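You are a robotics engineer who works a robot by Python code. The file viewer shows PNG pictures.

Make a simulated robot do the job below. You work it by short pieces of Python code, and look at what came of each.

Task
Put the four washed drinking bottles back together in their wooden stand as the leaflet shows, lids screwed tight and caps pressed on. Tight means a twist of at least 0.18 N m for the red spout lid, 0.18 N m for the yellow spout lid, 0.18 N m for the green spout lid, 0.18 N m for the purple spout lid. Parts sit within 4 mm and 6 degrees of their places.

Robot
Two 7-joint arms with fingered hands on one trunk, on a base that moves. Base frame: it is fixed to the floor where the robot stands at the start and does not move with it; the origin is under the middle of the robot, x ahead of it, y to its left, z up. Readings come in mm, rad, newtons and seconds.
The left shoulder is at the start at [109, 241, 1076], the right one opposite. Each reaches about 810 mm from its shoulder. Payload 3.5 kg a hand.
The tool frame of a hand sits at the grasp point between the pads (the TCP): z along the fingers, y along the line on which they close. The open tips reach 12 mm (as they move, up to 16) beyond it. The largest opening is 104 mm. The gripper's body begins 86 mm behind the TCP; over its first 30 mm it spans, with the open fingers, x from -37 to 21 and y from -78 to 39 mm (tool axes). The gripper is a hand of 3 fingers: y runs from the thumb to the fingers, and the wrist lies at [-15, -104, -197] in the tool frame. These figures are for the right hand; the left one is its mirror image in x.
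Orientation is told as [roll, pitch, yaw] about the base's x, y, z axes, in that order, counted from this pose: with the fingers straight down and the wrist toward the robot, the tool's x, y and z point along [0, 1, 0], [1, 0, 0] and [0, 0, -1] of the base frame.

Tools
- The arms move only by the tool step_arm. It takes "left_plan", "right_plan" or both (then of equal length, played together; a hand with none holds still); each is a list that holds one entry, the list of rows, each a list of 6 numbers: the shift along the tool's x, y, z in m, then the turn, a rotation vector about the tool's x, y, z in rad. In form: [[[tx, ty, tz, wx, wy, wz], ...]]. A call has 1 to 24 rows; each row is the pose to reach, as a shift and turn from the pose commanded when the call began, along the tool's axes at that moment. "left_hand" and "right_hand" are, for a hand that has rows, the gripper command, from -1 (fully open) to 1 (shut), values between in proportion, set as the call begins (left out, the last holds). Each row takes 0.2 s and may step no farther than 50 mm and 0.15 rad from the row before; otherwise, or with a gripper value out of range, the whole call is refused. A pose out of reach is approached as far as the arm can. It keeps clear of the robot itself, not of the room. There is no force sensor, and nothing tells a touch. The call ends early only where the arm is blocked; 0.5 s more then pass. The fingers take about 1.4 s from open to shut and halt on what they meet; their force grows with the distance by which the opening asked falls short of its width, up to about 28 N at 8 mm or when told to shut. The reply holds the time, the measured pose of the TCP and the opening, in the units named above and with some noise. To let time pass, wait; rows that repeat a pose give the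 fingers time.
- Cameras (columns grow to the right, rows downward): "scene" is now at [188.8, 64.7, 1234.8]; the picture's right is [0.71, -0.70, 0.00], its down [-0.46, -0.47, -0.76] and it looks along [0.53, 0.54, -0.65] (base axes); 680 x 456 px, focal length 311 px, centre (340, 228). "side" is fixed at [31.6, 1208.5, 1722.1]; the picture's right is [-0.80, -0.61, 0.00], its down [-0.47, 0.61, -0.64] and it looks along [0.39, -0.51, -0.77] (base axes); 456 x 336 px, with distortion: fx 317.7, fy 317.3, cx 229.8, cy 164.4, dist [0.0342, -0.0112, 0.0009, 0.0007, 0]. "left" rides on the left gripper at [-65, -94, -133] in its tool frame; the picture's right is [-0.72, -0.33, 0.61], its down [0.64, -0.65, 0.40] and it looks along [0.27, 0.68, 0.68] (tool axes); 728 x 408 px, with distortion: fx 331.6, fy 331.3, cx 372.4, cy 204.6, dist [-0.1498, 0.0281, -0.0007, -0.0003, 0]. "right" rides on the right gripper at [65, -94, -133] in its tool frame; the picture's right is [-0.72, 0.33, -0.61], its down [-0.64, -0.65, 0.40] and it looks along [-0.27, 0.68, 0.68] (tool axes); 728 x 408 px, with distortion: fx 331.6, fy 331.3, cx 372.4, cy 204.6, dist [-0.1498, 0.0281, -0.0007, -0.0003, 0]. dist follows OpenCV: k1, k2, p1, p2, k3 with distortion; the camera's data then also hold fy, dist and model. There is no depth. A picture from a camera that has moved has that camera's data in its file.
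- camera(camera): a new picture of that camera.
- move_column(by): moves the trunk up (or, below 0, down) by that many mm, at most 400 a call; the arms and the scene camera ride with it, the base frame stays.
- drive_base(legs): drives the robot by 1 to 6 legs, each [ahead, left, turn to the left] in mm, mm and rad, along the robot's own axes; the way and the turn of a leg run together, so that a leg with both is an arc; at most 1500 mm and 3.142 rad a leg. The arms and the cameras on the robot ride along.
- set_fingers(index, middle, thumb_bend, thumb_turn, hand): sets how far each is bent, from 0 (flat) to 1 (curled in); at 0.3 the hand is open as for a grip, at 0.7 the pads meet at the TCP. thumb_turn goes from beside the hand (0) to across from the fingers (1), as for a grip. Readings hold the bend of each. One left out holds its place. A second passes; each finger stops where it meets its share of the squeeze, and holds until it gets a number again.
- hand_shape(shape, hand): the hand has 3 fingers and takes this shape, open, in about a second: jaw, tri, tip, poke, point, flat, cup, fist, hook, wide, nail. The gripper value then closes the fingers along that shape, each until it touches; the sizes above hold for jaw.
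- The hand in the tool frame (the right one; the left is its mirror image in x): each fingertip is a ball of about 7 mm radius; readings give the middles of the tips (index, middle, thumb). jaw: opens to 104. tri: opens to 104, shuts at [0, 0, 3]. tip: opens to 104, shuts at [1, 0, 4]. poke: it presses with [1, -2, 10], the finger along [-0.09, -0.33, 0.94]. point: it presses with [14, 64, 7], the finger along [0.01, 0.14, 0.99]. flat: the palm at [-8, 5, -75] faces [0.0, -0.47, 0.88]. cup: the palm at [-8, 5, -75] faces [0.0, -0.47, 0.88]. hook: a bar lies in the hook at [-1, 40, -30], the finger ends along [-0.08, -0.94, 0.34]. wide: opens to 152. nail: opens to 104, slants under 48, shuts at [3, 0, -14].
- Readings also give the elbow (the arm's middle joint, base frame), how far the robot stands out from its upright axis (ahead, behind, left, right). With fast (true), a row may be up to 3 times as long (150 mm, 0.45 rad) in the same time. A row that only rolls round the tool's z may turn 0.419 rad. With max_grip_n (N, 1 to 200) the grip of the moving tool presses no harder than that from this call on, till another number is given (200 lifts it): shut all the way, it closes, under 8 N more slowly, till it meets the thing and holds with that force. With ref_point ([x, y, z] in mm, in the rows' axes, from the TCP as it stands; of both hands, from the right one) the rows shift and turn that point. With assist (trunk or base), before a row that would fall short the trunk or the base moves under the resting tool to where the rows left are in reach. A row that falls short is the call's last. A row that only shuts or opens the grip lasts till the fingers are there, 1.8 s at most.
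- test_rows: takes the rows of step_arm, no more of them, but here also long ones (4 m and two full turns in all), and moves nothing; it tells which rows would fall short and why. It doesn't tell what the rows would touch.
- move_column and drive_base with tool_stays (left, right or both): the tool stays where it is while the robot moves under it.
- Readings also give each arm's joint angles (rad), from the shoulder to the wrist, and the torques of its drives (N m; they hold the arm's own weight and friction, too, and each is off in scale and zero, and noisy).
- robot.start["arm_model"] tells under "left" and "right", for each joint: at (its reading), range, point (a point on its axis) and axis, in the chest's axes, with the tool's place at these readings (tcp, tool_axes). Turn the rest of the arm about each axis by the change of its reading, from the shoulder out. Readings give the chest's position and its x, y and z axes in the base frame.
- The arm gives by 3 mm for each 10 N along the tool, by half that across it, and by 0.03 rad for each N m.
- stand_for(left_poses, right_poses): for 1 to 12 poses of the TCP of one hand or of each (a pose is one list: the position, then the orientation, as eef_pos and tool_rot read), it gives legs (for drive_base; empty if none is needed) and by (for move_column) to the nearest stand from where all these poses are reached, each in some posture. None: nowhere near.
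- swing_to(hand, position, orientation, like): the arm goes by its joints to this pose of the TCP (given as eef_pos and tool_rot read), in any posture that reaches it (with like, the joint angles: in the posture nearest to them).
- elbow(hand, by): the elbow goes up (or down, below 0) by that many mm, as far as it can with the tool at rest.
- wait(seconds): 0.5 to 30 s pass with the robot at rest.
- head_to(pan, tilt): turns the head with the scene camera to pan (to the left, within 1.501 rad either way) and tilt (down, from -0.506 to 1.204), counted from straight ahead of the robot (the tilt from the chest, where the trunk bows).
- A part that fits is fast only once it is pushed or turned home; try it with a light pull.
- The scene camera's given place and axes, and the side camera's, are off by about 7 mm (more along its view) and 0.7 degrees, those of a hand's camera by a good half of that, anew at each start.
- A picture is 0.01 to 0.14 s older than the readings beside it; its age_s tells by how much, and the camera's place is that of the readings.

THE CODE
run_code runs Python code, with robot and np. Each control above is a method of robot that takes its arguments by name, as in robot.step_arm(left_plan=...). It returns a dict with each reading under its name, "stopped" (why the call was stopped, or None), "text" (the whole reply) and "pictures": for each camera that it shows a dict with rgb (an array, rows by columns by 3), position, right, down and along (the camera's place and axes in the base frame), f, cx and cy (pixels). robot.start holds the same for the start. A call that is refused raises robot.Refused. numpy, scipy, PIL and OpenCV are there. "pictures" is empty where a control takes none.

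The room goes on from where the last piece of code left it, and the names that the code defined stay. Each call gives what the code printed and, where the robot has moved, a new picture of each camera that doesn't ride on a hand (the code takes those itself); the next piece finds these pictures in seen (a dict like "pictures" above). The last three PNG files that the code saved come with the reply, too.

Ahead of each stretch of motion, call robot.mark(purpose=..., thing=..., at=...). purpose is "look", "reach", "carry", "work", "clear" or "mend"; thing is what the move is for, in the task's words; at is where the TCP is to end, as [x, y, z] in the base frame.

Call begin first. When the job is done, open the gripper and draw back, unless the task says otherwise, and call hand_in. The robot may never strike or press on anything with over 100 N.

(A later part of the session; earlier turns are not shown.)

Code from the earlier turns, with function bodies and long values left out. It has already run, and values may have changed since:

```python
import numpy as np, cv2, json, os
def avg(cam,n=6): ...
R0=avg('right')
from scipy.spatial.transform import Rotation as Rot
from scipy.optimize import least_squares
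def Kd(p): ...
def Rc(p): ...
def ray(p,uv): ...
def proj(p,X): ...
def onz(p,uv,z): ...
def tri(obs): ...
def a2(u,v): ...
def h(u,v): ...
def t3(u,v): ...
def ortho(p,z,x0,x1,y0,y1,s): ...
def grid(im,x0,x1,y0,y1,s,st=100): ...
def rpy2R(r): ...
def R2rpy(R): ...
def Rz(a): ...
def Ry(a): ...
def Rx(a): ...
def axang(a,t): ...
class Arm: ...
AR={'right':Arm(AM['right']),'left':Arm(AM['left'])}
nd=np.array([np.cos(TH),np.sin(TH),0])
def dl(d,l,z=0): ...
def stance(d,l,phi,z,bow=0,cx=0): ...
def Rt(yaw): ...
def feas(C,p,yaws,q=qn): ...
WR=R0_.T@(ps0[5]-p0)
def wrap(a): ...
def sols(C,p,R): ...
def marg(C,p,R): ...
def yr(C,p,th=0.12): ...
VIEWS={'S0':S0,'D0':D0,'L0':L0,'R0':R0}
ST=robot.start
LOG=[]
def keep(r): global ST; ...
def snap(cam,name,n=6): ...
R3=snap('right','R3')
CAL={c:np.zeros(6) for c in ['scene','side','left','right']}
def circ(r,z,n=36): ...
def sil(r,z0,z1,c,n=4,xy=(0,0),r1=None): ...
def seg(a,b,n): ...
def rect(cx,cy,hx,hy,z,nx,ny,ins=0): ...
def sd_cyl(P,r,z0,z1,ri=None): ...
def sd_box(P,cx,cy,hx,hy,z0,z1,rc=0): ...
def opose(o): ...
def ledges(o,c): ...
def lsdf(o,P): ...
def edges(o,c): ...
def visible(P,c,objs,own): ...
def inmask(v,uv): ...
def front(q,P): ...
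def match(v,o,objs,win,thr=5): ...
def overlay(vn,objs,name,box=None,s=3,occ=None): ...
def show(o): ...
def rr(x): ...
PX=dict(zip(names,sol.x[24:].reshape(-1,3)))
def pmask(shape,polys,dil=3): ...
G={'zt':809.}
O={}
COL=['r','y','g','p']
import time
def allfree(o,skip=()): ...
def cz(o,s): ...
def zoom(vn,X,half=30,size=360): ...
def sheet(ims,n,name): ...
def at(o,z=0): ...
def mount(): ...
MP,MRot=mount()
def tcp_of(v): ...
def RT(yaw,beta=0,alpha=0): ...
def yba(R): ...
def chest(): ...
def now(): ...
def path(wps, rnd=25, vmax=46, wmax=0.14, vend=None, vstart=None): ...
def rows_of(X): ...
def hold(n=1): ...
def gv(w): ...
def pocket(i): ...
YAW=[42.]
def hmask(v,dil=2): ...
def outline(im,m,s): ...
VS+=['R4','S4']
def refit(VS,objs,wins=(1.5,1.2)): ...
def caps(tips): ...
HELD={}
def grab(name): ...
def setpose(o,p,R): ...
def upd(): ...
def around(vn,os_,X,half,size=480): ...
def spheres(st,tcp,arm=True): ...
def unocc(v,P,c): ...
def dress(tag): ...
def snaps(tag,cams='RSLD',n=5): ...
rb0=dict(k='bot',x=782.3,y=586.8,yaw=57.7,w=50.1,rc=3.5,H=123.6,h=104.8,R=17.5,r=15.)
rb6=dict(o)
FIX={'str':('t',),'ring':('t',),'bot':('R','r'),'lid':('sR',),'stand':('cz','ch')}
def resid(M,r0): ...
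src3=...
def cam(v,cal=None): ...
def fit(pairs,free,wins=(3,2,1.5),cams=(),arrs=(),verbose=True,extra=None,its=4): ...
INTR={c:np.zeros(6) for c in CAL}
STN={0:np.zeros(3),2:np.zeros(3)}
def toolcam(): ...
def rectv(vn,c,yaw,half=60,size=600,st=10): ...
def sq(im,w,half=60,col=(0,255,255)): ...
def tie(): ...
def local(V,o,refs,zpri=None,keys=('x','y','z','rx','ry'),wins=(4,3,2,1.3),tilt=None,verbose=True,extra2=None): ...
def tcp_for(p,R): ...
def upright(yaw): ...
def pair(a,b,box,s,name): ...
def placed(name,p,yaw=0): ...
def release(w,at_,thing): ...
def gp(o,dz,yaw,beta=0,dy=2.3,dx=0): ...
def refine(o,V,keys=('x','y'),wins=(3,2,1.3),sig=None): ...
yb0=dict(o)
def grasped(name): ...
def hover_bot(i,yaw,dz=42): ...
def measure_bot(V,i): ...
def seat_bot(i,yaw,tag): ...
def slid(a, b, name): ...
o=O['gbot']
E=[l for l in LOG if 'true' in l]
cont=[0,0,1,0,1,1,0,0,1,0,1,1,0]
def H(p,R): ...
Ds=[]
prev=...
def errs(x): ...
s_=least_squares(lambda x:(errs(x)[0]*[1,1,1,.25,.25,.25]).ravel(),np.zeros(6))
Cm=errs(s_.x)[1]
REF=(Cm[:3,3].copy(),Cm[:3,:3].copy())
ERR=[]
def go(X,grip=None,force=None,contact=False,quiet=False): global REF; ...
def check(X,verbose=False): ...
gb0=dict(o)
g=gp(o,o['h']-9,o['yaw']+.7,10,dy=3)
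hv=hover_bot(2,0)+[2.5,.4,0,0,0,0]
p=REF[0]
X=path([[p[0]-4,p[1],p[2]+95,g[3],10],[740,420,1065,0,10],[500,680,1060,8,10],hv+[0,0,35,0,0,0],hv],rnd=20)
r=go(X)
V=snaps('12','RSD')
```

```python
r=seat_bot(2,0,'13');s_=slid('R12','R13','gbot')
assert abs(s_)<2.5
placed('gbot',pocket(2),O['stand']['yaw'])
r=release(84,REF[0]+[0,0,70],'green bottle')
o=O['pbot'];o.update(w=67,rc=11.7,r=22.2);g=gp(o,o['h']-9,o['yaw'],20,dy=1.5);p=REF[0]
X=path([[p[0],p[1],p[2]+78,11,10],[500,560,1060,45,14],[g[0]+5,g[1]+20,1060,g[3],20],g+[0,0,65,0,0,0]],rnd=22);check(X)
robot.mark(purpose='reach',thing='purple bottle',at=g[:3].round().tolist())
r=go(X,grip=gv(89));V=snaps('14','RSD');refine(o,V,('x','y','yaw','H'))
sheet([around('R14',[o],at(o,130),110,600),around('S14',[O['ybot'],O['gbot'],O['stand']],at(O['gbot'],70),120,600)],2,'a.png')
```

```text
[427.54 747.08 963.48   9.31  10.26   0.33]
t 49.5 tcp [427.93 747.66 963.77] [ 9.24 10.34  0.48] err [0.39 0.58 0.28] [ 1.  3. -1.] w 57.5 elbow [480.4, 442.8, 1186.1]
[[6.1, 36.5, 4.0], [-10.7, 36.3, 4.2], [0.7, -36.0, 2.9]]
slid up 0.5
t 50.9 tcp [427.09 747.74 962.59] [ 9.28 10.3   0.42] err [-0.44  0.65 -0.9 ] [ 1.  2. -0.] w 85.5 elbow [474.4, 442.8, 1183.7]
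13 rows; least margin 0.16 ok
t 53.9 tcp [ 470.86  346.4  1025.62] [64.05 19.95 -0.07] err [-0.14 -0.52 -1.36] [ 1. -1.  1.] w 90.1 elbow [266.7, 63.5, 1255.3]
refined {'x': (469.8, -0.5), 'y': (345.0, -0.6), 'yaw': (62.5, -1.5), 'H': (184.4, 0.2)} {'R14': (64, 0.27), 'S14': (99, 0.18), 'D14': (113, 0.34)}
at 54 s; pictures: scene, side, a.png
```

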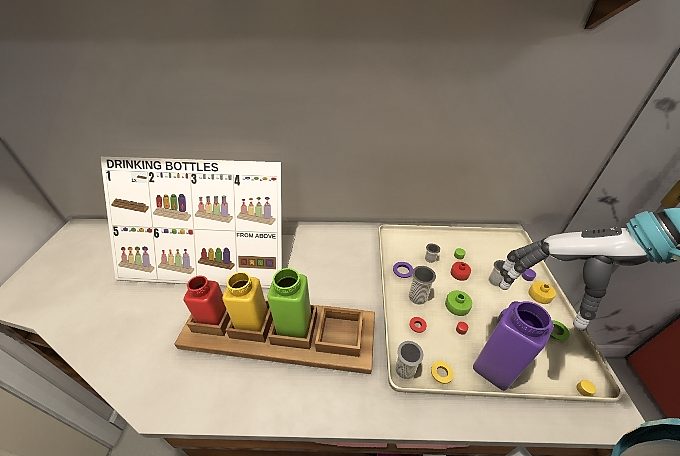

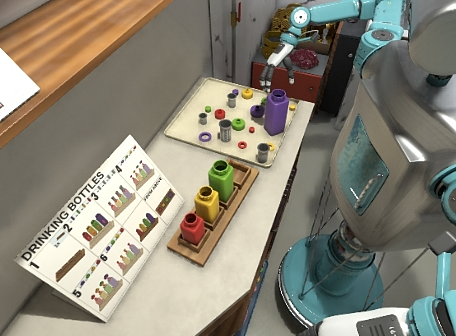

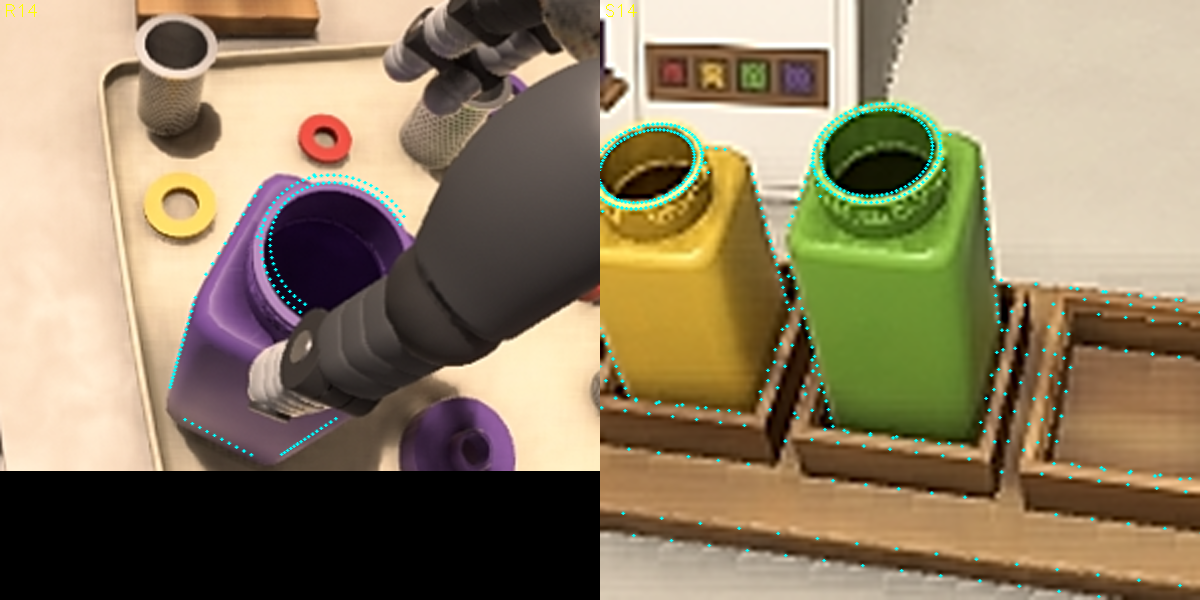

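```python
for x in(yb0,gb0):
    for k in('z','rx','ry'): x.pop(k,None)
small=[x for n,x in O.items() if not n.endswith('bot')]
def hv_(name,tag):
    return dict(O[name])
def heldcopy(name,tag,dz):
    x=dict(O[name]);x['z']+=dz;return x
SC={}
for n in VS+['L3']: SC[n]=(small+[rb0,yb0,gb0,O['pbot']],[])
for n in ['R6','S6','D6']: SC[n]=(small+[yb0,gb0,O['pbot']],[rb6])
for n in ['R8','S8','D8']: SC[n]=(small+[O['rbot'],yb0,gb0,O['pbot']],[])
yh=dict(O['ybot']);yh.update(x=405.5,y=833.7,z=870.2);gh=dict(O['gbot']);gh.update(x=428.7,y=744.8,z=870.6)
for n in ['R9','S9']: SC[n]=(small+[O['rbot'],gb0,O['pbot']],[yh])
for n in ['R11','S11']: SC[n]=(small+[O['rbot'],O['ybot'],gb0,O['pbot']],[])
for n in ['R12']: SC[n]=(small+[O['rbot'],O['ybot'],O['pbot']],[gh])
for n in ['R14','S14','D14']: SC[n]=(small+[O['rbot'],O['ybot'],O['gbot'],O['pbot']],[])
for n in ['L3','D6','D8','S4','S9']: SC.pop(n)
for n in SC:
    v=VIEWS[n];v.pop('own',None);v['wt']={'R':2.,'S':.7,'L':.5,'D':.6}[n[0]]*(.6 if 'stn' in v else 1)
def mkpairs(SC): return [(n,x,a+b) for n,(a,b) in SC.items() for x in a]
BO=[rb0,yb0,gb0]
def tie():
    e=[]
    for a,c in zip(BO,'ryg'):
        b=O[c+'bot'];e+=[(a[k]-b[k])*10 for k in['w','rc','H','h','r']]+[(b['z']-O['stand']['z']-O['stand']['f'])*3]
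    return np.array(e)
free=[(G,'zt')]+sum([allfree(x,FIX.get(x['k'],())+('rx','ry')) for x in small+BO+[O[c+'bot'] for c in COL]],[])
t0=time.time();M,r0,sd=fit(mkpairs(SC),free,wins=(4,3,2,1.3),cams=list(CAL),arrs=[(a,.05) for a in STN.values()],its=3,extra=tie);print(time.time()-t0,G,CAL,STN,sd[-12:-6],sep='\n');resid(M,r0)
for n,x in O.items(): print(n,show(x))
print([pocket(i) for i in range(4)])
overlay('R14',list(O.values()),'a.png',(150,60,560,408),3.2)
```

```text
win 4 n 37045 med 0.273
win 3 n 36692 med 0.258
win 2 n 36460 med 0.243
win 1.3 n 35918 med 0.228
91.45130705833435
{'zt': np.float64(808.3732402863195)}
{'scene': array([ 9.38,  0.3 , -0.9 , -5.05, -4.02, -1.72]), 'side': array([-2.95, -4.35, -4.67,  0.6 , -2.37,  4.88]), 'left': array([-1.03, -3.17,  5.96,  1.51,  0.05,  2.96]), 'right': array([ 4.37, -3.21, -8.52, -1.88,  7.33,  5.15])}
{0: array([ 0.62, -0.78,  2.03]), 2: array([ 0.95, -0.57,  0.83])}
[0.06 0.09 0.11 0.11 0.11 0.09]
{'S0': (2334, 0.24), 'D0': (2443, 0.18), 'L0': (1899, 0.27), 'R0': (850, 0.3), 'S1': (2325, 0.28), 'L1': (2104, 0.4), 'R1': (1532, 0.26), 'S2': (1884, 0.3), 'L2': (1501, 0.34), 'R2': (2083, 0.19), 'S3a': (239, 0.53), 'S3': (2537, 0.18), 'R3': (596, 0.25), 'R4': (399, 0.33), 'R6': (95, 0.51), 'S6': (995, 0.19), 'R8': (355, 0.26), 'S8': (2508, 0.18), 'R9': (302, 0.31), 'R11': (317, 0.24), 'S11': (2402, 0.16), 'R12': (652, 0.27), 'R14': (1117, 0.21), 'S14': (2263, 0.18), 'D14': (2186, 0.19)}
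rbot {'k': 'bot', 'x': 398.3, 'y': 918.2, 'yaw': 100.1, 'w': 51.2, 'rc': 6.2, 'H': 124.9, 'h': 105.1, 'R': 17.5, 'r': 15.3, 'z': 827.2, 'rx': 0.0, 'ry': 0.0, 'rb': 2.0, 'rt': 5.0}
rring {'k': 'ring', 'x': 519.7, 'y': 497.4, 'h': 7.0, 'R': 18.1, 'r': 7.7, 't': 3.0}
rlid {'k': 'lid', 'x': 700.3, 'y': 412.1, 'h': 19.9, 'H': 35.4, 'R': 22.5, 'sR': 7.0, 'sr': 5.1}
rstr {'k': 'str', 'x': 728.9, 'y': 488.1, 'H': 41.4, 't': 3.0, 'R': 17.9, 'r': 12.7, 'b': 13.2}
rcap {'k': 'cap', 'x': 537.6, 'y': 406.5, 'h': 14.7, 'R': 10.9}
ybot {'k': 'bot', 'x': 412.4, 'y': 833.1, 'yaw': 101.8, 'w': 56.6, 'rc': 7.3, 'H': 145.6, 'h': 126.0, 'R': 20.0, 'r': 17.8, 'rb': 2.0, 'rt': 5.0, 'z': 827.3, 'rx': 0.0, 'ry': 0.0}
yring {'k': 'ring', 'x': 430.4, 'y': 442.1, 'h': 7.6, 'R': 20.1, 'r': 10.5, 't': 3.0}
ylid {'k': 'lid', 'x': 686.1, 'y': 228.2, 'h': 21.4, 'H': 33.4, 'R': 24.7, 'sR': 8.0, 'sr': 5.0}
ystr {'k': 'str', 'x': 699.3, 'y': 326.7, 'H': 54.7, 't': 3.0, 'R': 20.4, 'r': 15.1, 'b': 15.8}
ycap {'k': 'cap', 'x': 475.9, 'y': 186.7, 'h': 14.9, 'R': 12.1}
gbot {'k': 'bot', 'x': 427.6, 'y': 743.1, 'yaw': 8.6, 'w': 62.5, 'rc': 10.2, 'H': 163.6, 'h': 143.5, 'R': 22.5, 'r': 20.6, 'rb': 2.0, 'rt': 5.0, 'z': 826.8, 'rx': 0.0, 'ry': 0.0}
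gring {'k': 'ring', 'x': 591.6, 'y': 212.8, 'h': 8.0, 'R': 23.1, 'r': 13.1, 't': 3.0}
glid {'k': 'lid', 'x': 599.7, 'y': 415.7, 'h': 20.7, 'H': 29.7, 'R': 27.4, 'sR': 9.0, 'sr': 6.3}
gstr {'k': 'str', 'x': 417.4, 'y': 510.0, 'H': 67.9, 't': 3.0, 'R': 22.9, 'r': 17.5, 'b': 18.7}
gcap {'k': 'cap', 'x': 764.4, 'y': 415.2, 'h': 15.0, 'R': 13.2}
pbot {'k': 'bot', 'x': 471.5, 'y': 342.9, 'yaw': 64.1, 'w': 67.4, 'rc': 12.2, 'H': 184.1, 'h': 162.9, 'R': 25.0, 'r': 25.0, 'rb': 2.0, 'rt': 5.0}
pring {'k': 'ring', 'x': 666.8, 'y': 551.3, 'h': 7.1, 'R': 25.7, 'r': 15.0, 't': 3.0}
plid {'k': 'lid', 'x': 582.2, 'y': 299.8, 'h': 20.7, 'H': 33.9, 'R': 29.6, 'sR': 10.0, 'sr': 8.2}
pstr {'k': 'str', 'x': 596.4, 'y': 505.6, 'H': 82.8, 't': 3.0, 'R': 25.2, 'r': 20.0, 'b': 20.8}
pcap {'k': 'cap', 'x': 738.8, 'y': 248.5, 'h': 14.8, 'R': 14.1}
stand {'k': 'stand', 'x': 420.7, 'y': 779.1, 'z': 811.0, 'yaw': 9.2, 'W': 130.4, 'L': 398.8, 't': 15.4, 'H': 47.4, 'f': 16.1, 'wall': 8.1, 'px': 0.9, 'p0': 141.0, 'w0': 54.9, 'dp': 85.8, 'dw': 4.9, 'ch': 3.3, 'cz': 5.0}
[array([398.98, 918.44, 827.18]), array([412.71, 833.76, 827.18]), array([427.23, 744.25, 827.18]), array([442.54, 649.91, 827.18])]
at 54 s; pictures: a.png
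```

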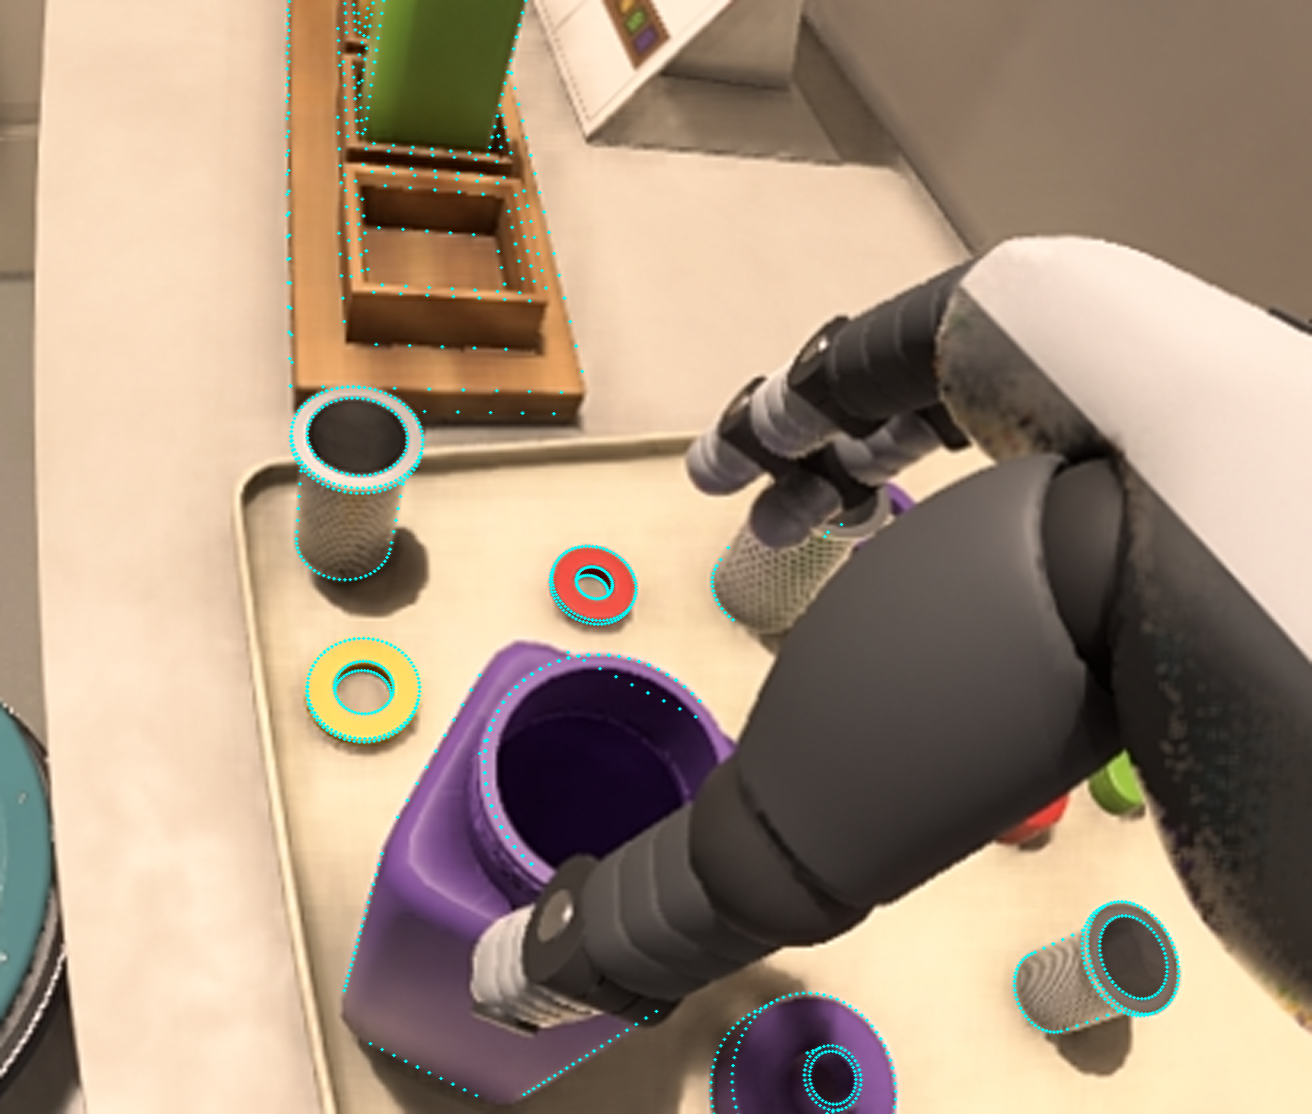

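```python
for l in [l for l in LOG if 'true' in l][::2]:
    Cc=np.array(l['chest position']);Ca=np.array(l['chest axes']).T;pp,RR=AR['right'].fk(np.array(l['right_joint angles']));p,R=l['true']
    print((Cc+Ca@pp-p).round(1),(Rot.from_matrix(Ca@RR@R.T).as_rotvec()*1000).round(0),l['robot x, y, heading'],l['chest position'])
import copy
O['pbot']['r']=22.3
FIX['bot']=('R','rb','rt','r')
for i,c in enumerate(COL):
    O[c+'bot']['r']=14.7+2.5*i
for i,x in enumerate(BO): x['r']=14.7+2.5*i
O['stand'].update(z=808,t=18.6,H=50.4,f=19.2)
free=[(G,'zt')]+sum([allfree(x,FIX.get(x['k'],())+('rx','ry')) for x in small+BO+[O[c+'bot'] for c in COL]],[])
for n in SC: VIEWS[n]['own']=np.zeros(6)
own=[(VIEWS[n]['own'],np.array([1,1,1,.25,.25,.25])) for n in SC]
t0=time.time();M,r0,sd=fit(mkpairs(SC),free,wins=(3,2,1.3),cams=list(CAL),arrs=[(a,.05) for a in STN.values()]+own+[(a,.3) for a in INTR.values()],its=3,extra=tie);print(time.time()-t0,G,CAL,STN,INTR,sep='\n');resid(M,r0)
for n in SC:
    v=VIEWS[n];print(n,(v['_R']@v['own'][:3]).round(1),(v['_R']@v['own'][3:]).round(1))
print(show(O['stand']))
```

```text
[0.1 1.7 1.5] [-2.  2.  1.] [-5.9, 500.2, 0.736] [20.0, 524.3, 1257.0]
[-1.   0.4  0.3] [1. 3. 2.] [-5.9, 500.2, 0.736] [19.9, 522.5, 1253.9]
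[-0.5 -1.  -0. ] [-2. -1. -0.] [-5.9, 500.2, 0.736] [19.8, 522.5, 1254.0]
[0.7 1.5 0.6] [-0.  0. -1.] [-5.9, 500.2, 0.736] [20.6, 523.5, 1253.2]
[-0.2 -0.3 -0.1] [-1.  3.  1.] [-5.9, 500.2, 0.736] [20.6, 523.5, 1253.2]
[ 1.1  0.3 -1.9] [-1.  0. -0.] [-5.9, 500.2, 0.736] [20.8, 523.2, 1253.2]
[-0.8 -0.   1.1] [-1. -1.  2.] [-5.9, 500.2, 0.736] [18.4, 523.7, 1258.0]
[-1.4  0.9 -0.1] [-3.  1. -2.] [-5.9, 500.2, 0.736] [18.5, 523.7, 1258.0]
[-0.9 -0.9 -0.4] [-3. -1.  1.] [-5.9, 500.2, 0.736] [19.0, 523.1, 1255.5]
[0.4 0.1 1.8] [-2. -1.  1.] [-5.9, 500.2, 0.736] [19.7, 523.0, 1258.5]
win 3 n 36944 med 0.191
win 2 n 36549 med 0.183
win 1.3 n 35962 med 0.173
97.06734037399292
{'zt': np.float64(812.3068845748394)}
{'scene': array([ 9.68, -1.93, -0.78, -2.45, -2.05, -4.35]), 'side': array([ 0.13, -5.42,  2.25,  1.97, -2.23,  2.74]), 'left': array([-0.67, -5.69,  4.89,  0.26,  1.51, -0.43]), 'right': array([ 6.07, -2.4 , -5.99, -4.54,  5.98,  2.97])}
{0: array([2.05, 3.83, 0.69]), 2: array([ 1.12, -0.39,  0.65])}
{'scene': array([ 0.12,  0.45, -1.91,  0.97, -0.55, -0.5 ]), 'side': array([ 0.16,  0.42, -0.07,  0.09,  0.01, -0.16]), 'left': array([ 0.34, -0.62, -0.71,  0.15, -0.03, -0.16]), 'right': array([-1.57,  0.19,  0.48, -0.38,  0.09,  1.01])}
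{'S0': (2285, 0.21), 'D0': (2390, 0.18), 'L0': (1944, 0.19), 'R0': (861, 0.19), 'S1': (2245, 0.19), 'L1': (2106, 0.17), 'R1': (1551, 0.19), 'S2': (1909, 0.15), 'L2': (1515, 0.2), 'R2': (2098, 0.13), 'S3a': (275, 0.13), 'S3': (2478, 0.16), 'R3': (650, 0.16), 'R4': (429, 0.22), 'R6': (123, 0.15), 'S6': (951, 0.18), 'R8': (376, 0.17), 'S8': (2456, 0.17), 'R9': (345, 0.2), 'R11': (361, 0.19), 'S11': (2349, 0.15), 'R12': (761, 0.23), 'R14': (1179, 0.18), 'S14': (2220, 0.15), 'D14': (2105, 0.19)}
S0 [-0.3 -0.3  0.3] [ 0.5 -0.2  0. ]
D0 [0.  0.1 0.1] [ 0.  -0.3 -0.2]
L0 [-0.1 -0.2  0.3] [-0.2  0.1 -0.3]
R0 [-0.7  0.1  1. ] [ 2.8 -2.1 -0.1]
S1 [-0.  -0.3 -0. ] [-0.2  0.2 -0.3]
L1 [ 0.6  0.1 -0. ] [ 0.2 -0.8  0.5]
R1 [ 0.6  0.8 -0.7] [ 0.1 -2.2  0.3]
S2 [-0.3 -0.5  0. ] [-0.5  0.7 -0.5]
L2 [-0.3  0.  -0.2] [-0.2  0.8 -0.2]
R2 [0.6 0.4 0.7] [ 0.9 -1.2  0.2]
S3a [ 0.5 -1.3 -0.3] [-3.3 -0.5 -2.3]
S3 [0.5 0.1 0.2] [ 0.3 -0.4  0.9]
R3 [ 1.7 -1.5 -2.7] [-1.7  0.3  0.7]
R4 [-0.7 -0.7  0.7] [-0.5  1.5 -0.1]
R6 [ 0.3 -1.   0.3] [-1.8 -0.7  0.7]
S6 [0.3 0.3 0.1] [ 0.1 -0.8  0.9]
R8 [-1.1 -0.5  0.5] [ 1.3  1.4 -0.8]
S8 [ 0.5  0.2 -0.3] [ 0.2 -0.9  0.8]
R9 [ 0.1 -1.3 -0.4] [-1.1  2.3  0.9]
R11 [-1.8  1.1 -1.6] [ 3.5 -0.4  0.7]
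S11 [ 0.5  0.3 -0.1] [ 0.1 -0.7  0.6]
R12 [-0.7  1.8  0.1] [-4.6 -0.4 -1.3]
R14 [-0.8  2.2  2.2] [ 2.1  1.8 -0.7]
S14 [0.5 0.3 0.1] [ 0.3 -0.5  0.4]
D14 [ 0.1 -0.3 -0. ] [ 0.  -0.2  0.1]
{'k': 'stand', 'x': 420.0, 'y': 777.1, 'z': 812.2, 'yaw': 9.5, 'W': 128.4, 'L': 394.7, 't': 17.5, 'H': 49.5, 'f': 19.1, 'wall': 8.0, 'px': 0.5, 'p0': 139.1, 'w0': 53.6, 'dp': 84.4, 'dw': 5.1, 'ch': 3.3, 'cz': 5.0}
at 54 s; pictures: none, as the robot has not moved
```

```python
for c in INTR: INTR[c][:]=0
INTR['scene'][1:3]=-.5
own=[]
for n in SC:
    v=VIEWS[n]
    if n[0]=='R' and 'stn' not in v: v.pop('own');v['wt']=2.
    else: own.append((v['own'],np.array([.02,.02,.02,.005,.005,.005]) if ('stn' in v or n=='S3a') else np.array([10,10,10,2,2,2.])))
t0=time.time();M,r0,sd=fit(mkpairs(SC),free,wins=(3,2,1.5,1.2),cams=['right','scene','side'],arrs=own,its=3,extra=tie);print(time.time()-t0,G,CAL,sep='\n');resid(M,r0);print(show(O['stand']))
sav=copy.deepcopy((G,CAL))
M,r0,sd=fit(mkpairs(SC),free,wins=(1.5,1.2),cams=['right','scene','side'],arrs=own+[(INTR['right'],.05)],its=3,extra=tie);print(time.time()-t0,G,CAL,INTR['right'],sd[-6:],sep='\n');resid(M,r0);print(show(O['stand']))
```

```text
win 3 n 36296 med 0.329
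win 2 n 36012 med 0.213
win 1.5 n 35776 med 0.199
win 1.2 n 35148 med 0.187
99.65325284004211
{'zt': np.float64(811.4846649170615)}
{'scene': array([ 9.54, -3.81, -1.17, -6.08, -4.63, -2.14]), 'side': array([-2.65, -6.48, -3.17,  1.23, -2.54,  4.44]), 'left': array([-0.67, -5.69,  4.89,  0.26,  1.51, -0.43]), 'right': array([ 6.01, -5.65, -7.97, -6.88,  7.15,  1.85])}
{'S0': (2203, 0.22), 'D0': (2418, 0.19), 'L0': (1849, 0.21), 'R0': (869, 0.2), 'S1': (2296, 0.2), 'L1': (2123, 0.18), 'R1': (1497, 0.19), 'S2': (1925, 0.15), 'L2': (1474, 0.19), 'R2': (2113, 0.16), 'S3a': (271, 0.11), 'S3': (2486, 0.17), 'R3': (626, 0.24), 'R4': (395, 0.27), 'R6': (100, 0.38), 'S6': (945, 0.19), 'R8': (315, 0.2), 'S8': (2464, 0.17), 'R9': (289, 0.4), 'R11': (202, 0.36), 'S11': (2367, 0.16), 'R12': (660, 0.31), 'R14': (927, 0.28), 'S14': (2195, 0.16), 'D14': (2139, 0.19)}
{'k': 'stand', 'x': 421.5, 'y': 778.6, 'z': 811.4, 'yaw': 9.3, 'W': 129.0, 'L': 396.4, 't': 18.4, 'H': 50.2, 'f': 19.6, 'wall': 8.2, 'px': 0.5, 'p0': 139.8, 'w0': 54.0, 'dp': 85.0, 'dw': 5.1, 'ch': 3.3, 'cz': 5.0}
win 1.5 n 36415 med 0.191
win 1.2 n 35554 med 0.181
148.91463494300842
{'zt': np.float64(810.636329834473)}
{'scene': array([10.65, -3.96, -1.69, -6.53, -5.94, -1.62]), 'side': array([-2.12, -6.35, -2.98,  1.12, -2.85,  4.16]), 'left': array([-0.67, -5.69,  4.89,  0.26,  1.51, -0.43]), 'right': array([ 6.  , -5.95, -7.95, -2.42,  0.12,  2.41])}
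[ 0.4  -2.35 -1.85 -1.17  0.63 -0.48]
[0.13 0.17 0.22 0.1  0.05 0.08]
{'S0': (2245, 0.22), 'D0': (2430, 0.19), 'L0': (1878, 0.19), 'R0': (870, 0.17), 'S1': (2291, 0.2), 'L1': (2141, 0.17), 'R1': (1513, 0.17), 'S2': (1926, 0.16), 'L2': (1494, 0.17), 'R2': (2119, 0.16), 'S3a': (272, 0.11), 'S3': (2512, 0.16), 'R3': (639, 0.23), 'R4': (394, 0.29), 'R6': (106, 0.43), 'S6': (949, 0.19), 'R8': (316, 0.25), 'S8': (2476, 0.17), 'R9': (280, 0.32), 'R11': (296, 0.2), 'S11': (2374, 0.15), 'R12': (672, 0.29), 'R14': (1006, 0.23), 'S14': (2215, 0.16), 'D14': (2140, 0.19)}
{'k': 'stand', 'x': 421.4, 'y': 778.6, 'z': 810.4, 'yaw': 9.4, 'W': 129.0, 'L': 396.4, 't': 19.2, 'H': 51.1, 'f': 20.8, 'wall': 8.2, 'px': 0.4, 'p0': 139.9, 'w0': 54.2, 'dp': 85.2, 'dw': 5.1, 'ch': 3.3, 'cz': 5.0}
at 54 s; pictures: none, as the robot has not moved
```

```python
INTR['right'][:]=0
def tipview(n,cals,box=(350,175,430,255),s=6):
    v=VIEWS[n];x0,y0,x1,y1=box;im=cv2.resize(v['rgb'][y0:y1,x0:x1],None,fx=s,fy=s,interpolation=cv2.INTER_CUBIC);keepc=CAL['right'].copy()
    for c,col in cals:
        CAL['right'][:]=c;q=toolcam()
        for t in np.array(v['st']['right_fingertips']):
            d=t-q['position'];d/=np.linalg.norm(d);a=np.cross(d,[0,0,1.]);a/=np.linalg.norm(a);b=np.cross(d,a);an=np.linspace(0,6.28,40)
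            for u in proj(q,t+7*(np.cos(an)[:,None]*a+np.sin(an)[:,None]*b)): cv2.circle(im,(int((u[0]-x0+.5)*s),int((u[1]-y0+.5)*s)),1,col,-1)
    CAL['right'][:]=keepc;cv2.putText(im,n,(4,16),0,.55,(255,255,0),1);return im
cA=np.array([1.42,-2.41,-9.94,1.23,7.68,2.69]);cB=sav[1]['right']
sheet([tipview(n,[(cA,(0,255,255)),(cB,(255,0,255))]) for n in['R0','R2','R4','R8','R11','R14']],3,'a.png')
for n in ['S3','S8','S11','S14']:
    VIEWS[n]['own'][:]=0;st=dict(O['stand']);fit([(n,st,[st]+[x for x in SC[n][0] if x['k']=='bot'])],[(st,k) for k in['x','y','yaw']],wins=(2,1.3),verbose=False);print(n,[round(st[k],2) for k in['x','y','yaw']])
```

```text
S3 [np.float64(421.44), np.float64(778.49), np.float64(9.35)]
S8 [np.float64(421.42), np.float64(778.5), np.float64(9.32)]
S11 [np.float64(421.42), np.float64(778.47), np.float64(9.36)]
S14 [np.float64(421.56), np.float64(778.37), np.float64(9.36)]
at 54 s; pictures: a.png
```

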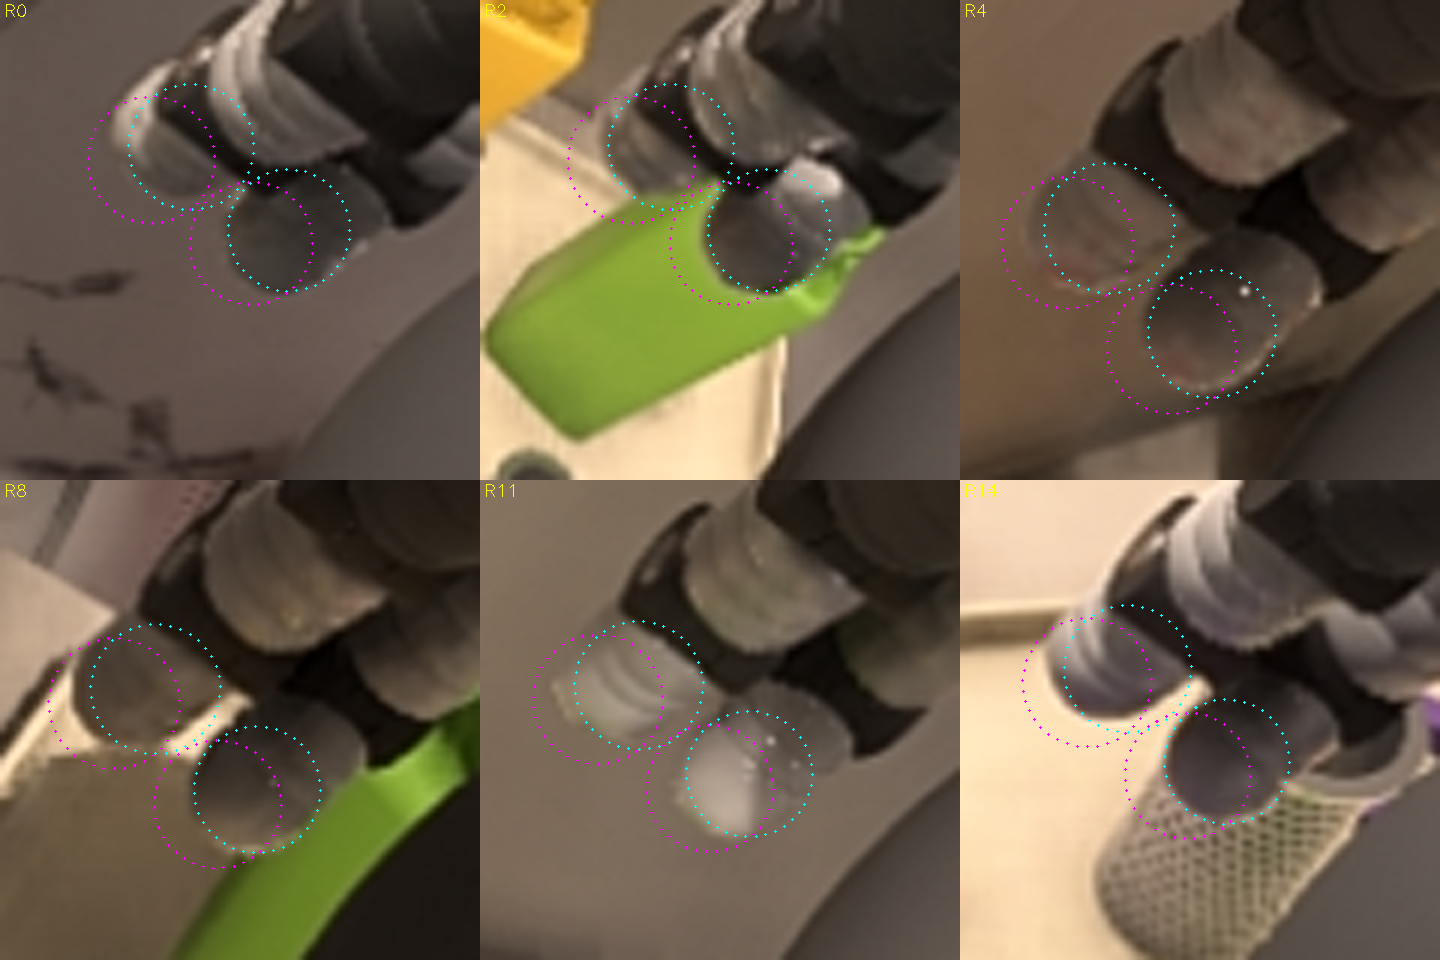

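```python
DQ=np.zeros(7);DC=np.zeros(6)
def jaxes(v):
    if '_J' not in v:
        s=v['st'];Cc=np.array(s['chest position']);Ca=np.array(s['chest axes']).T;_,_,ps,As=AR['right'].fk(np.array(s['right_joint angles']),True);v['_J']=(ps@Ca.T+Cc,As@Ca.T)
    return v['_J']
src3=src3.replace("    s=STN.get(v.get('stn'))","""    if v['cam']=='right' and not v.get('tool'):
        ps,As=jaxes(v);w_=As*DQ[:,None]/1000;p=p+np.cross(w_,p-ps).sum(0);R2=Rot.from_rotvec(w_.sum(0)).as_matrix()@R2
    s=STN.get(v.get('stn'))""");exec(src3)
def toolcam():
    v={k:x for k,x in R0.items() if k not in('_R','stn','own')};v['tool']=1;v['position']=MP.copy();v['right'],v['down'],v['along']=MRot.T;return cam(v)
CAL['right'][:]=cA;TP=np.array([-2.5,45,4.]);uA=proj(toolcam(),TP)+[-1,-.5]
def tie2(): return np.r_[tie(),(proj(toolcam(),TP)-uA)*15]
# start from poses that already match, then hand the errors over to the joint offsets
rv=[n for n in SC if n[0]=='R' and 'stn' not in VIEWS[n]]
t0=time.time()
keepo={n:cam(n) for n in rv}
CAL['right'][:]=sav[1]['right']
M,r0,sd=fit(mkpairs(SC),free,wins=(3,2,1.5,1.2),cams=['right','scene','side'],arrs=own+[(DQ,.02)],its=3,extra=tie2);print(time.time()-t0,G,CAL,DQ,sd[-7:],sep='\n');resid(M,r0);print(show(O['stand']))
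```

```text
win 3 n 37556 med 0.204
win 2 n 36712 med 0.191
win 1.5 n 36166 med 0.186
win 1.2 n 35174 med 0.176
101.14462566375732
{'zt': np.float64(806.3233329120493)}
{'scene': array([ 9.58,  1.84, -0.64, -4.81, -9.12, -6.22]), 'side': array([ 1.14, -1.65, -4.73,  0.72, -5.26, -0.28]), 'left': array([-0.67, -5.69,  4.89,  0.26,  1.51, -0.43]), 'right': array([ 2.21, -2.98, -6.02, -4.02,  7.7 , -1.65])}
[-1.43 -0.57  1.94  0.98  2.65  1.99 -0.04]
[0.33 0.53 0.15 0.25 0.11 0.1  1.87]
{'S0': (2241, 0.2), 'D0': (2373, 0.18), 'L0': (1887, 0.19), 'R0': (859, 0.19), 'S1': (2237, 0.19), 'L1': (2079, 0.16), 'R1': (1511, 0.2), 'S2': (1883, 0.14), 'L2': (1473, 0.17), 'R2': (2068, 0.15), 'S3a': (271, 0.12), 'S3': (2439, 0.16), 'R3': (635, 0.15), 'R4': (363, 0.29), 'R6': (134, 0.24), 'S6': (991, 0.18), 'R8': (336, 0.22), 'S8': (2410, 0.17), 'R9': (227, 0.34), 'R11': (327, 0.18), 'S11': (2311, 0.15), 'R12': (661, 0.29), 'R14': (1177, 0.19), 'S14': (2175, 0.16), 'D14': (2106, 0.19)}
{'k': 'stand', 'x': 418.7, 'y': 779.9, 'z': 804.7, 'yaw': 9.7, 'W': 129.2, 'L': 398.9, 't': 19.3, 'H': 51.3, 'f': 20.8, 'wall': 8.2, 'px': 0.3, 'p0': 140.7, 'w0': 54.2, 'dp': 85.5, 'dw': 5.1, 'ch': 3.3, 'cz': 5.0}
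at 54 s; pictures: none, as the robot has not moved
```

```python
def corr(st):
    ps,As=jaxes({'st':st});w_=As*DQ[:,None]/1000;Rr=Rot.from_rotvec(w_.sum(0)).as_matrix();return H(-np.cross(w_,ps).sum(0),Rr)
def tcp_of(v):
    R=Rc(v)@MRot.T;M=corr(v['st'])@H(v['position']-R@MP,R);return M[:3,3],M[:3,:3]
REFC=H(*REF)
def setref():
    global REF
    M=corr(ST)@REFC;REF=(M[:3,3].copy(),M[:3,:3].copy())
setref();print(REF[0],REFC[:3,3])
def go(X,grip=None,force=None,contact=False,quiet=False):
    global REF,REFC
    X=np.array(X,float)
    parts=[X] if len(X)<=24 else np.array_split(X,int(np.ceil(len(X)/24)))
    for Xi in parts:
        kw={}
        if grip is not None: kw['right_hand']=float(grip)
        if force is not None: kw['max_grip_n']=force
        rows=rows_of(Xi);r=keep(robot.step_arm(right_plan=[rows],**kw))
        REFC=REFC@H(np.array(rows[-1][:3])*1000,Rot.from_rotvec(rows[-1][3:]).as_matrix());setref();YAW[0]=Xi[-1][3]
        if r['stopped']: break
    p,R=now();e=p-REF[0];ea=Rot.from_matrix(R@REF[1].T).as_rotvec()*1000
    if not quiet: print('t',r['t'],'tcp',p,yba(R),'err',e,ea.round(0),'w',r['right_grip_width'],'elbow',r['right_elbow'])
    LOG[-1]['true']=(p,R);LOG[-1]['ref']=REF
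    if r['stopped'] or np.linalg.norm(e)>12: print(r['text']);raise RuntimeError('stopped')
    if not contact: ERR.append(np.r_[e,ea])
    return r
o=O['pbot'];print(show(o));pb0=dict(o)
g=gp(o,o['h']-9,o['yaw'],20,dy=1.)
r=go(path([g]));r=go(hold(),grip=1,force=12,contact=True);print(r['right_fingertips'])
grasped('pbot');assert 59<r['right_grip_width']<70
hv=hover_bot(3,90);print(hv);p=REF[0]
X=path([[p[0]+2,p[1]+3,p[2]+95,g[3],20],[492,490,1068,85,20],hv+[3,-10,35,0,0,0],hv],rnd=18);check(X)
robot.mark(purpose='carry',thing='purple bottle',at=(hv[:3]-[0,0,42]).round().tolist())
r=go(X);upd();print(r['right_fingertips'])
V=snaps('15','RSD');measure_bot(V,3)
```

```text
[ 471.07  347.73 1027.64] [ 471.    346.92 1026.98]
{'k': 'bot', 'x': 470.3, 'y': 344.0, 'yaw': 66.8, 'w': 66.3, 'rc': 8.5, 'H': 185.3, 'h': 165.9, 'R': 25.0, 'r': 22.2, 'rb': 2.0, 'rt': 5.0}
t 55.0 tcp [471.67 345.82 963.63] [66.81 20.15 -0.03] err [0.83 1.05 0.4 ] [2. 2. 1.] w 90.1 elbow [288.8, 70.7, 1244.5]
t 56.8 tcp [471.69 345.74 963.47] [66.76 20.1   0.02] err [0.85 0.97 0.24] [1. 2. 1.] w 62.3 elbow [287.5, 68.8, 1247.0]
[[6.0, 38.2, 3.5], [-11.1, 37.1, 4.9], [0.0, -40.8, 2.8]]
[ 441.35  653.01 1024.57   99.71   20.1     0.02]
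11 rows; least margin 0.42 ok
t 59.5 tcp [ 439.86  653.77 1024.15] [99.62 20.3   0.24] err [-0.14  0.67  0.35] [-5. -1. -1.] w 62.3 elbow [491.3, 290.9, 1237.0]
[[5.7, 37.4, 4.2], [-11.1, 37.1, 4.9], [0.0, -40.8, 2.8]]
{'k': 'bot', 'x': 438.8, 'y': 651.1, 'yaw': 99.4, 'w': 66.3, 'rc': 8.5, 'H': 185.3, 'h': 165.9, 'R': 25.0, 'r': 22.2, 'rb': 2.0, 'rt': 5.0, 'z': 867.0, 'rx': 0.5, 'ry': 9.4} [0.17 0.16 0.11 1.05 1.05 0.33]
{'R15': (124, 0.42), 'S15': (102, 0.31), 'D15': (72, 0.32)}
{'R15': [-0.2, -0.1, -0.1, 0.1, -0.6, 0.2], 'S15': [0.0, -0.0, -0.0, 0.0, 0.0, 0.0], 'D15': [0.0, -0.0, 0.0, 0.1, 0.1, -0.2]}
off [-2.3   0.63 41.62]
at 59 s; pictures: scene, side, a.png
```

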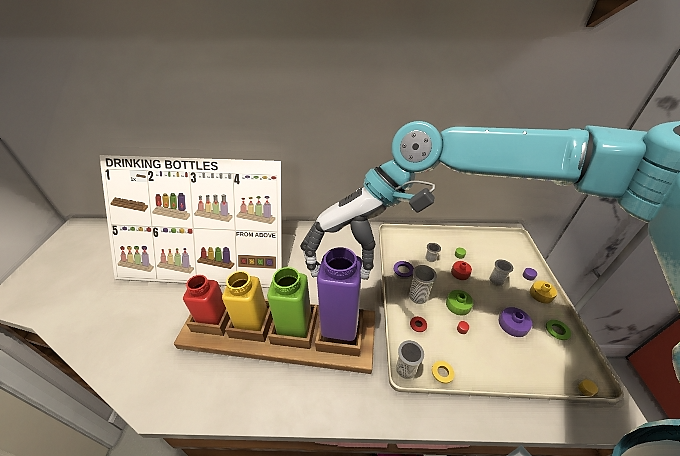

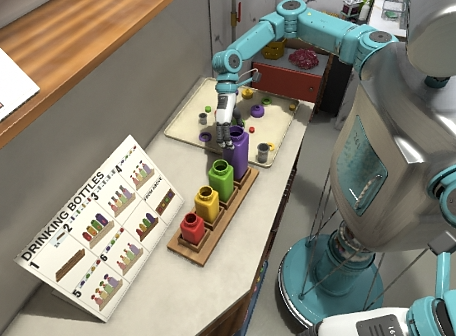

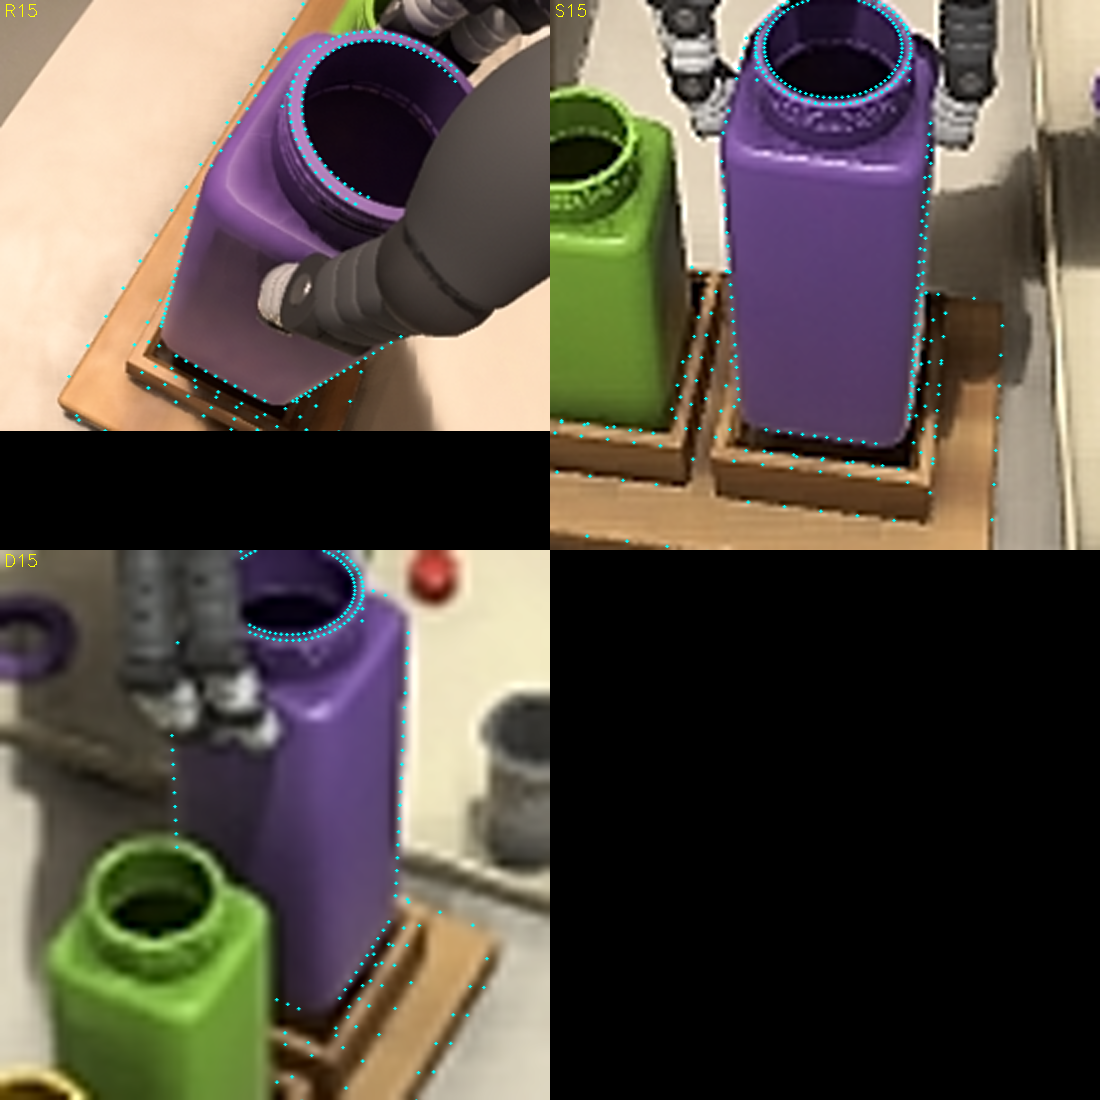

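```python
LF=np.array([PX[k] for k in['leaf_br','leaf_bl','leaf_tl','leaf_tr']])
def leaf_sd(P):
    u=LF[1]-LF[0];w=LF[3]-LF[0];Lu,Lw=np.linalg.norm(u),np.linalg.norm(w);u/=Lu;w=w-(w@u)*u;w/=np.linalg.norm(w);d=P-LF[0]
    a=np.clip(d@u,0,Lu);b=np.clip(d@w,0,Lw);return np.linalg.norm(d-a[:,None]*u-b[:,None]*w,axis=1)
def tips_for(w): return [[6,w/2+7,4],[-11,w/2+7,4],[0,-w/2-7,3]]
def handS(tips):
    S=[]
    for a,b,ra,rb in caps(tips)+[(np.array([-5,20,-92.]),np.array([-12,-70,-140.]),24,36),(np.array([-12,-70,-140.]),WR,40,45),(np.array([65,-100,-140.]),np.array([20,-110,-190.]),26,15)]:
        for t in np.linspace(0,1,5): S.append(np.r_[a+t*(b-a),ra+t*(rb-ra)])
    return np.array(S)
def clearance(X,w,skip=(),held=False,tips=None):
    X=np.vstack([hold(),X]);t=np.linspace(0,len(X)-1,4*len(X));X=np.stack([np.interp(t,np.arange(len(X)),X[:,i]) for i in range(6)],1)
    S=handS(tips or tips_for(w));res={}
    if held:
        o=O[HELD['name']];Ht=o.get('H',o.get('h'));rad=o['R'] if o['k']!='str' else o['b'];an=np.linspace(0,6.28,12,endpoint=False)
        Q=np.vstack([np.c_[rad*np.cos(an),rad*np.sin(an),np.full(12,z)] for z in(0,Ht/2)])@HELD['R'].T+HELD['p'];S=np.vstack([S,np.c_[Q,np.zeros(len(Q))]]);skip=tuple(skip)+(HELD['name'],)
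    P=np.vstack([x[:3]+S[:,:3]@RT(*x[3:]).T for x in X]);rr=np.tile(S[:,3],len(X))
    for n,o in O.items():
        if n in skip: continue
        p,R=opose(o);res[n]=(lsdf(o,(P-p)@R)-rr).min()
    res['leaflet']=(leaf_sd(P)-rr).min();res['wall']=(555+418-P@nd-rr).min()
    res=sorted(res.items(),key=lambda a:a[1])[:3];print('clear',[(n,round(float(d),1)) for n,d in res]);return res[0][1]
r=seat_bot(3,90,'16');s_=slid('R15','R16','pbot')
assert abs(s_)<3
placed('pbot',pocket(3),O['stand']['yaw']+90)
r=release(85,REF[0]+[0,0,70],'purple bottle')
def gp(o,dz,yaw,beta=0,dy=1.,dx=1.5):
    R=RT(yaw,beta);return np.r_[at(o,dz)+dy*R[:,1]+dx*Rz(np.radians(yaw))[:,1],yaw,beta,0]
o=O['pstr'];g=gp(o,o['H']+2,70);p=REF[0];print(yr(chest(),g[:3],.3))
X=path([[p[0],p[1],p[2]+62,99,20],[540,570,1030,82,8],g+[0,0,75,0,0,0],g+[0,0,45,0,0,0]],rnd=18);check(X);clearance(X,80)
```

```text
[440.74 653.6  981.73  99.86  19.78   0.36]
t 61.1 tcp [439.37 654.   982.62] [100.2   19.76   0.1 ] err [-1.53  0.45  0.88] [4. 1. 5.] w 61.6 elbow [493.1, 294.8, 1221.4]
[[5.7, 37.4, 4.2], [-11.1, 37.1, 4.9], [1.1, -40.9, 2.8]]
slid up 0.7
t 62.4 tcp [439.52 653.93 982.77] [100.17  19.72   0.13] err [-1.37  0.38  1.04] [ 4. -0.  4.] w 84.7 elbow [493.1, 294.8, 1221.4]
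[(-60, 190), (210, 220)]
9 rows; least margin 0.61 ok
clear [('pbot', 0.7), ('gbot', 9.2), ('pstr', 35.0)]
at 62 s; pictures: scene, side
```

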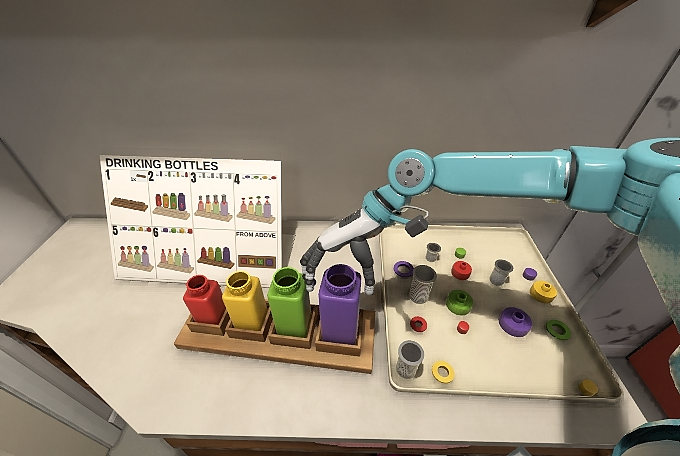

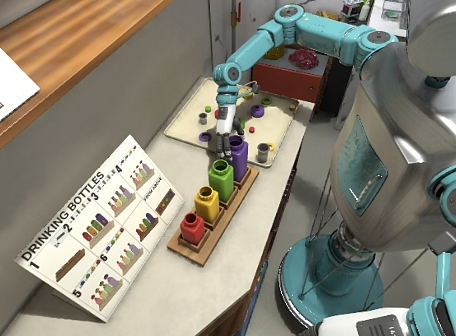

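```python
X=path([[p[0],p[1],p[2]+68,99,20],[540,570,1040,82,8],g+[0,0,75,0,0,0],g+[0,0,40,0,0,0]],rnd=15);check(X)
robot.mark(purpose='reach',thing='strainer for the purple bottle',at=g[:3].round().tolist())
r=go(X,grip=gv(76));V=snaps('17','RSD');refine(o,['R17'],('x','y'));print(show(o))
overlay('R17',list(O.values()),'a.png',(130,60,560,408),3.2)
```

```text
9 rows; least margin 0.61 ok
t 64.6 tcp [595.8 507.6 932.7] [70.29  0.29 -0.07] err [ 0.45 -1.15  0.76] [2. 6. 5.] w 78.6 elbow [442.9, 181.8, 1232.9]
refined {'x': (595.4, -0.5), 'y': (506.6, -0.5)} {'R17': (123, 0.26)}
{'k': 'str', 'x': 595.4, 'y': 506.6, 'H': 82.9, 't': 3.0, 'R': 25.1, 'r': 19.9, 'b': 20.9}
at 65 s; pictures: scene, side, a.png
```

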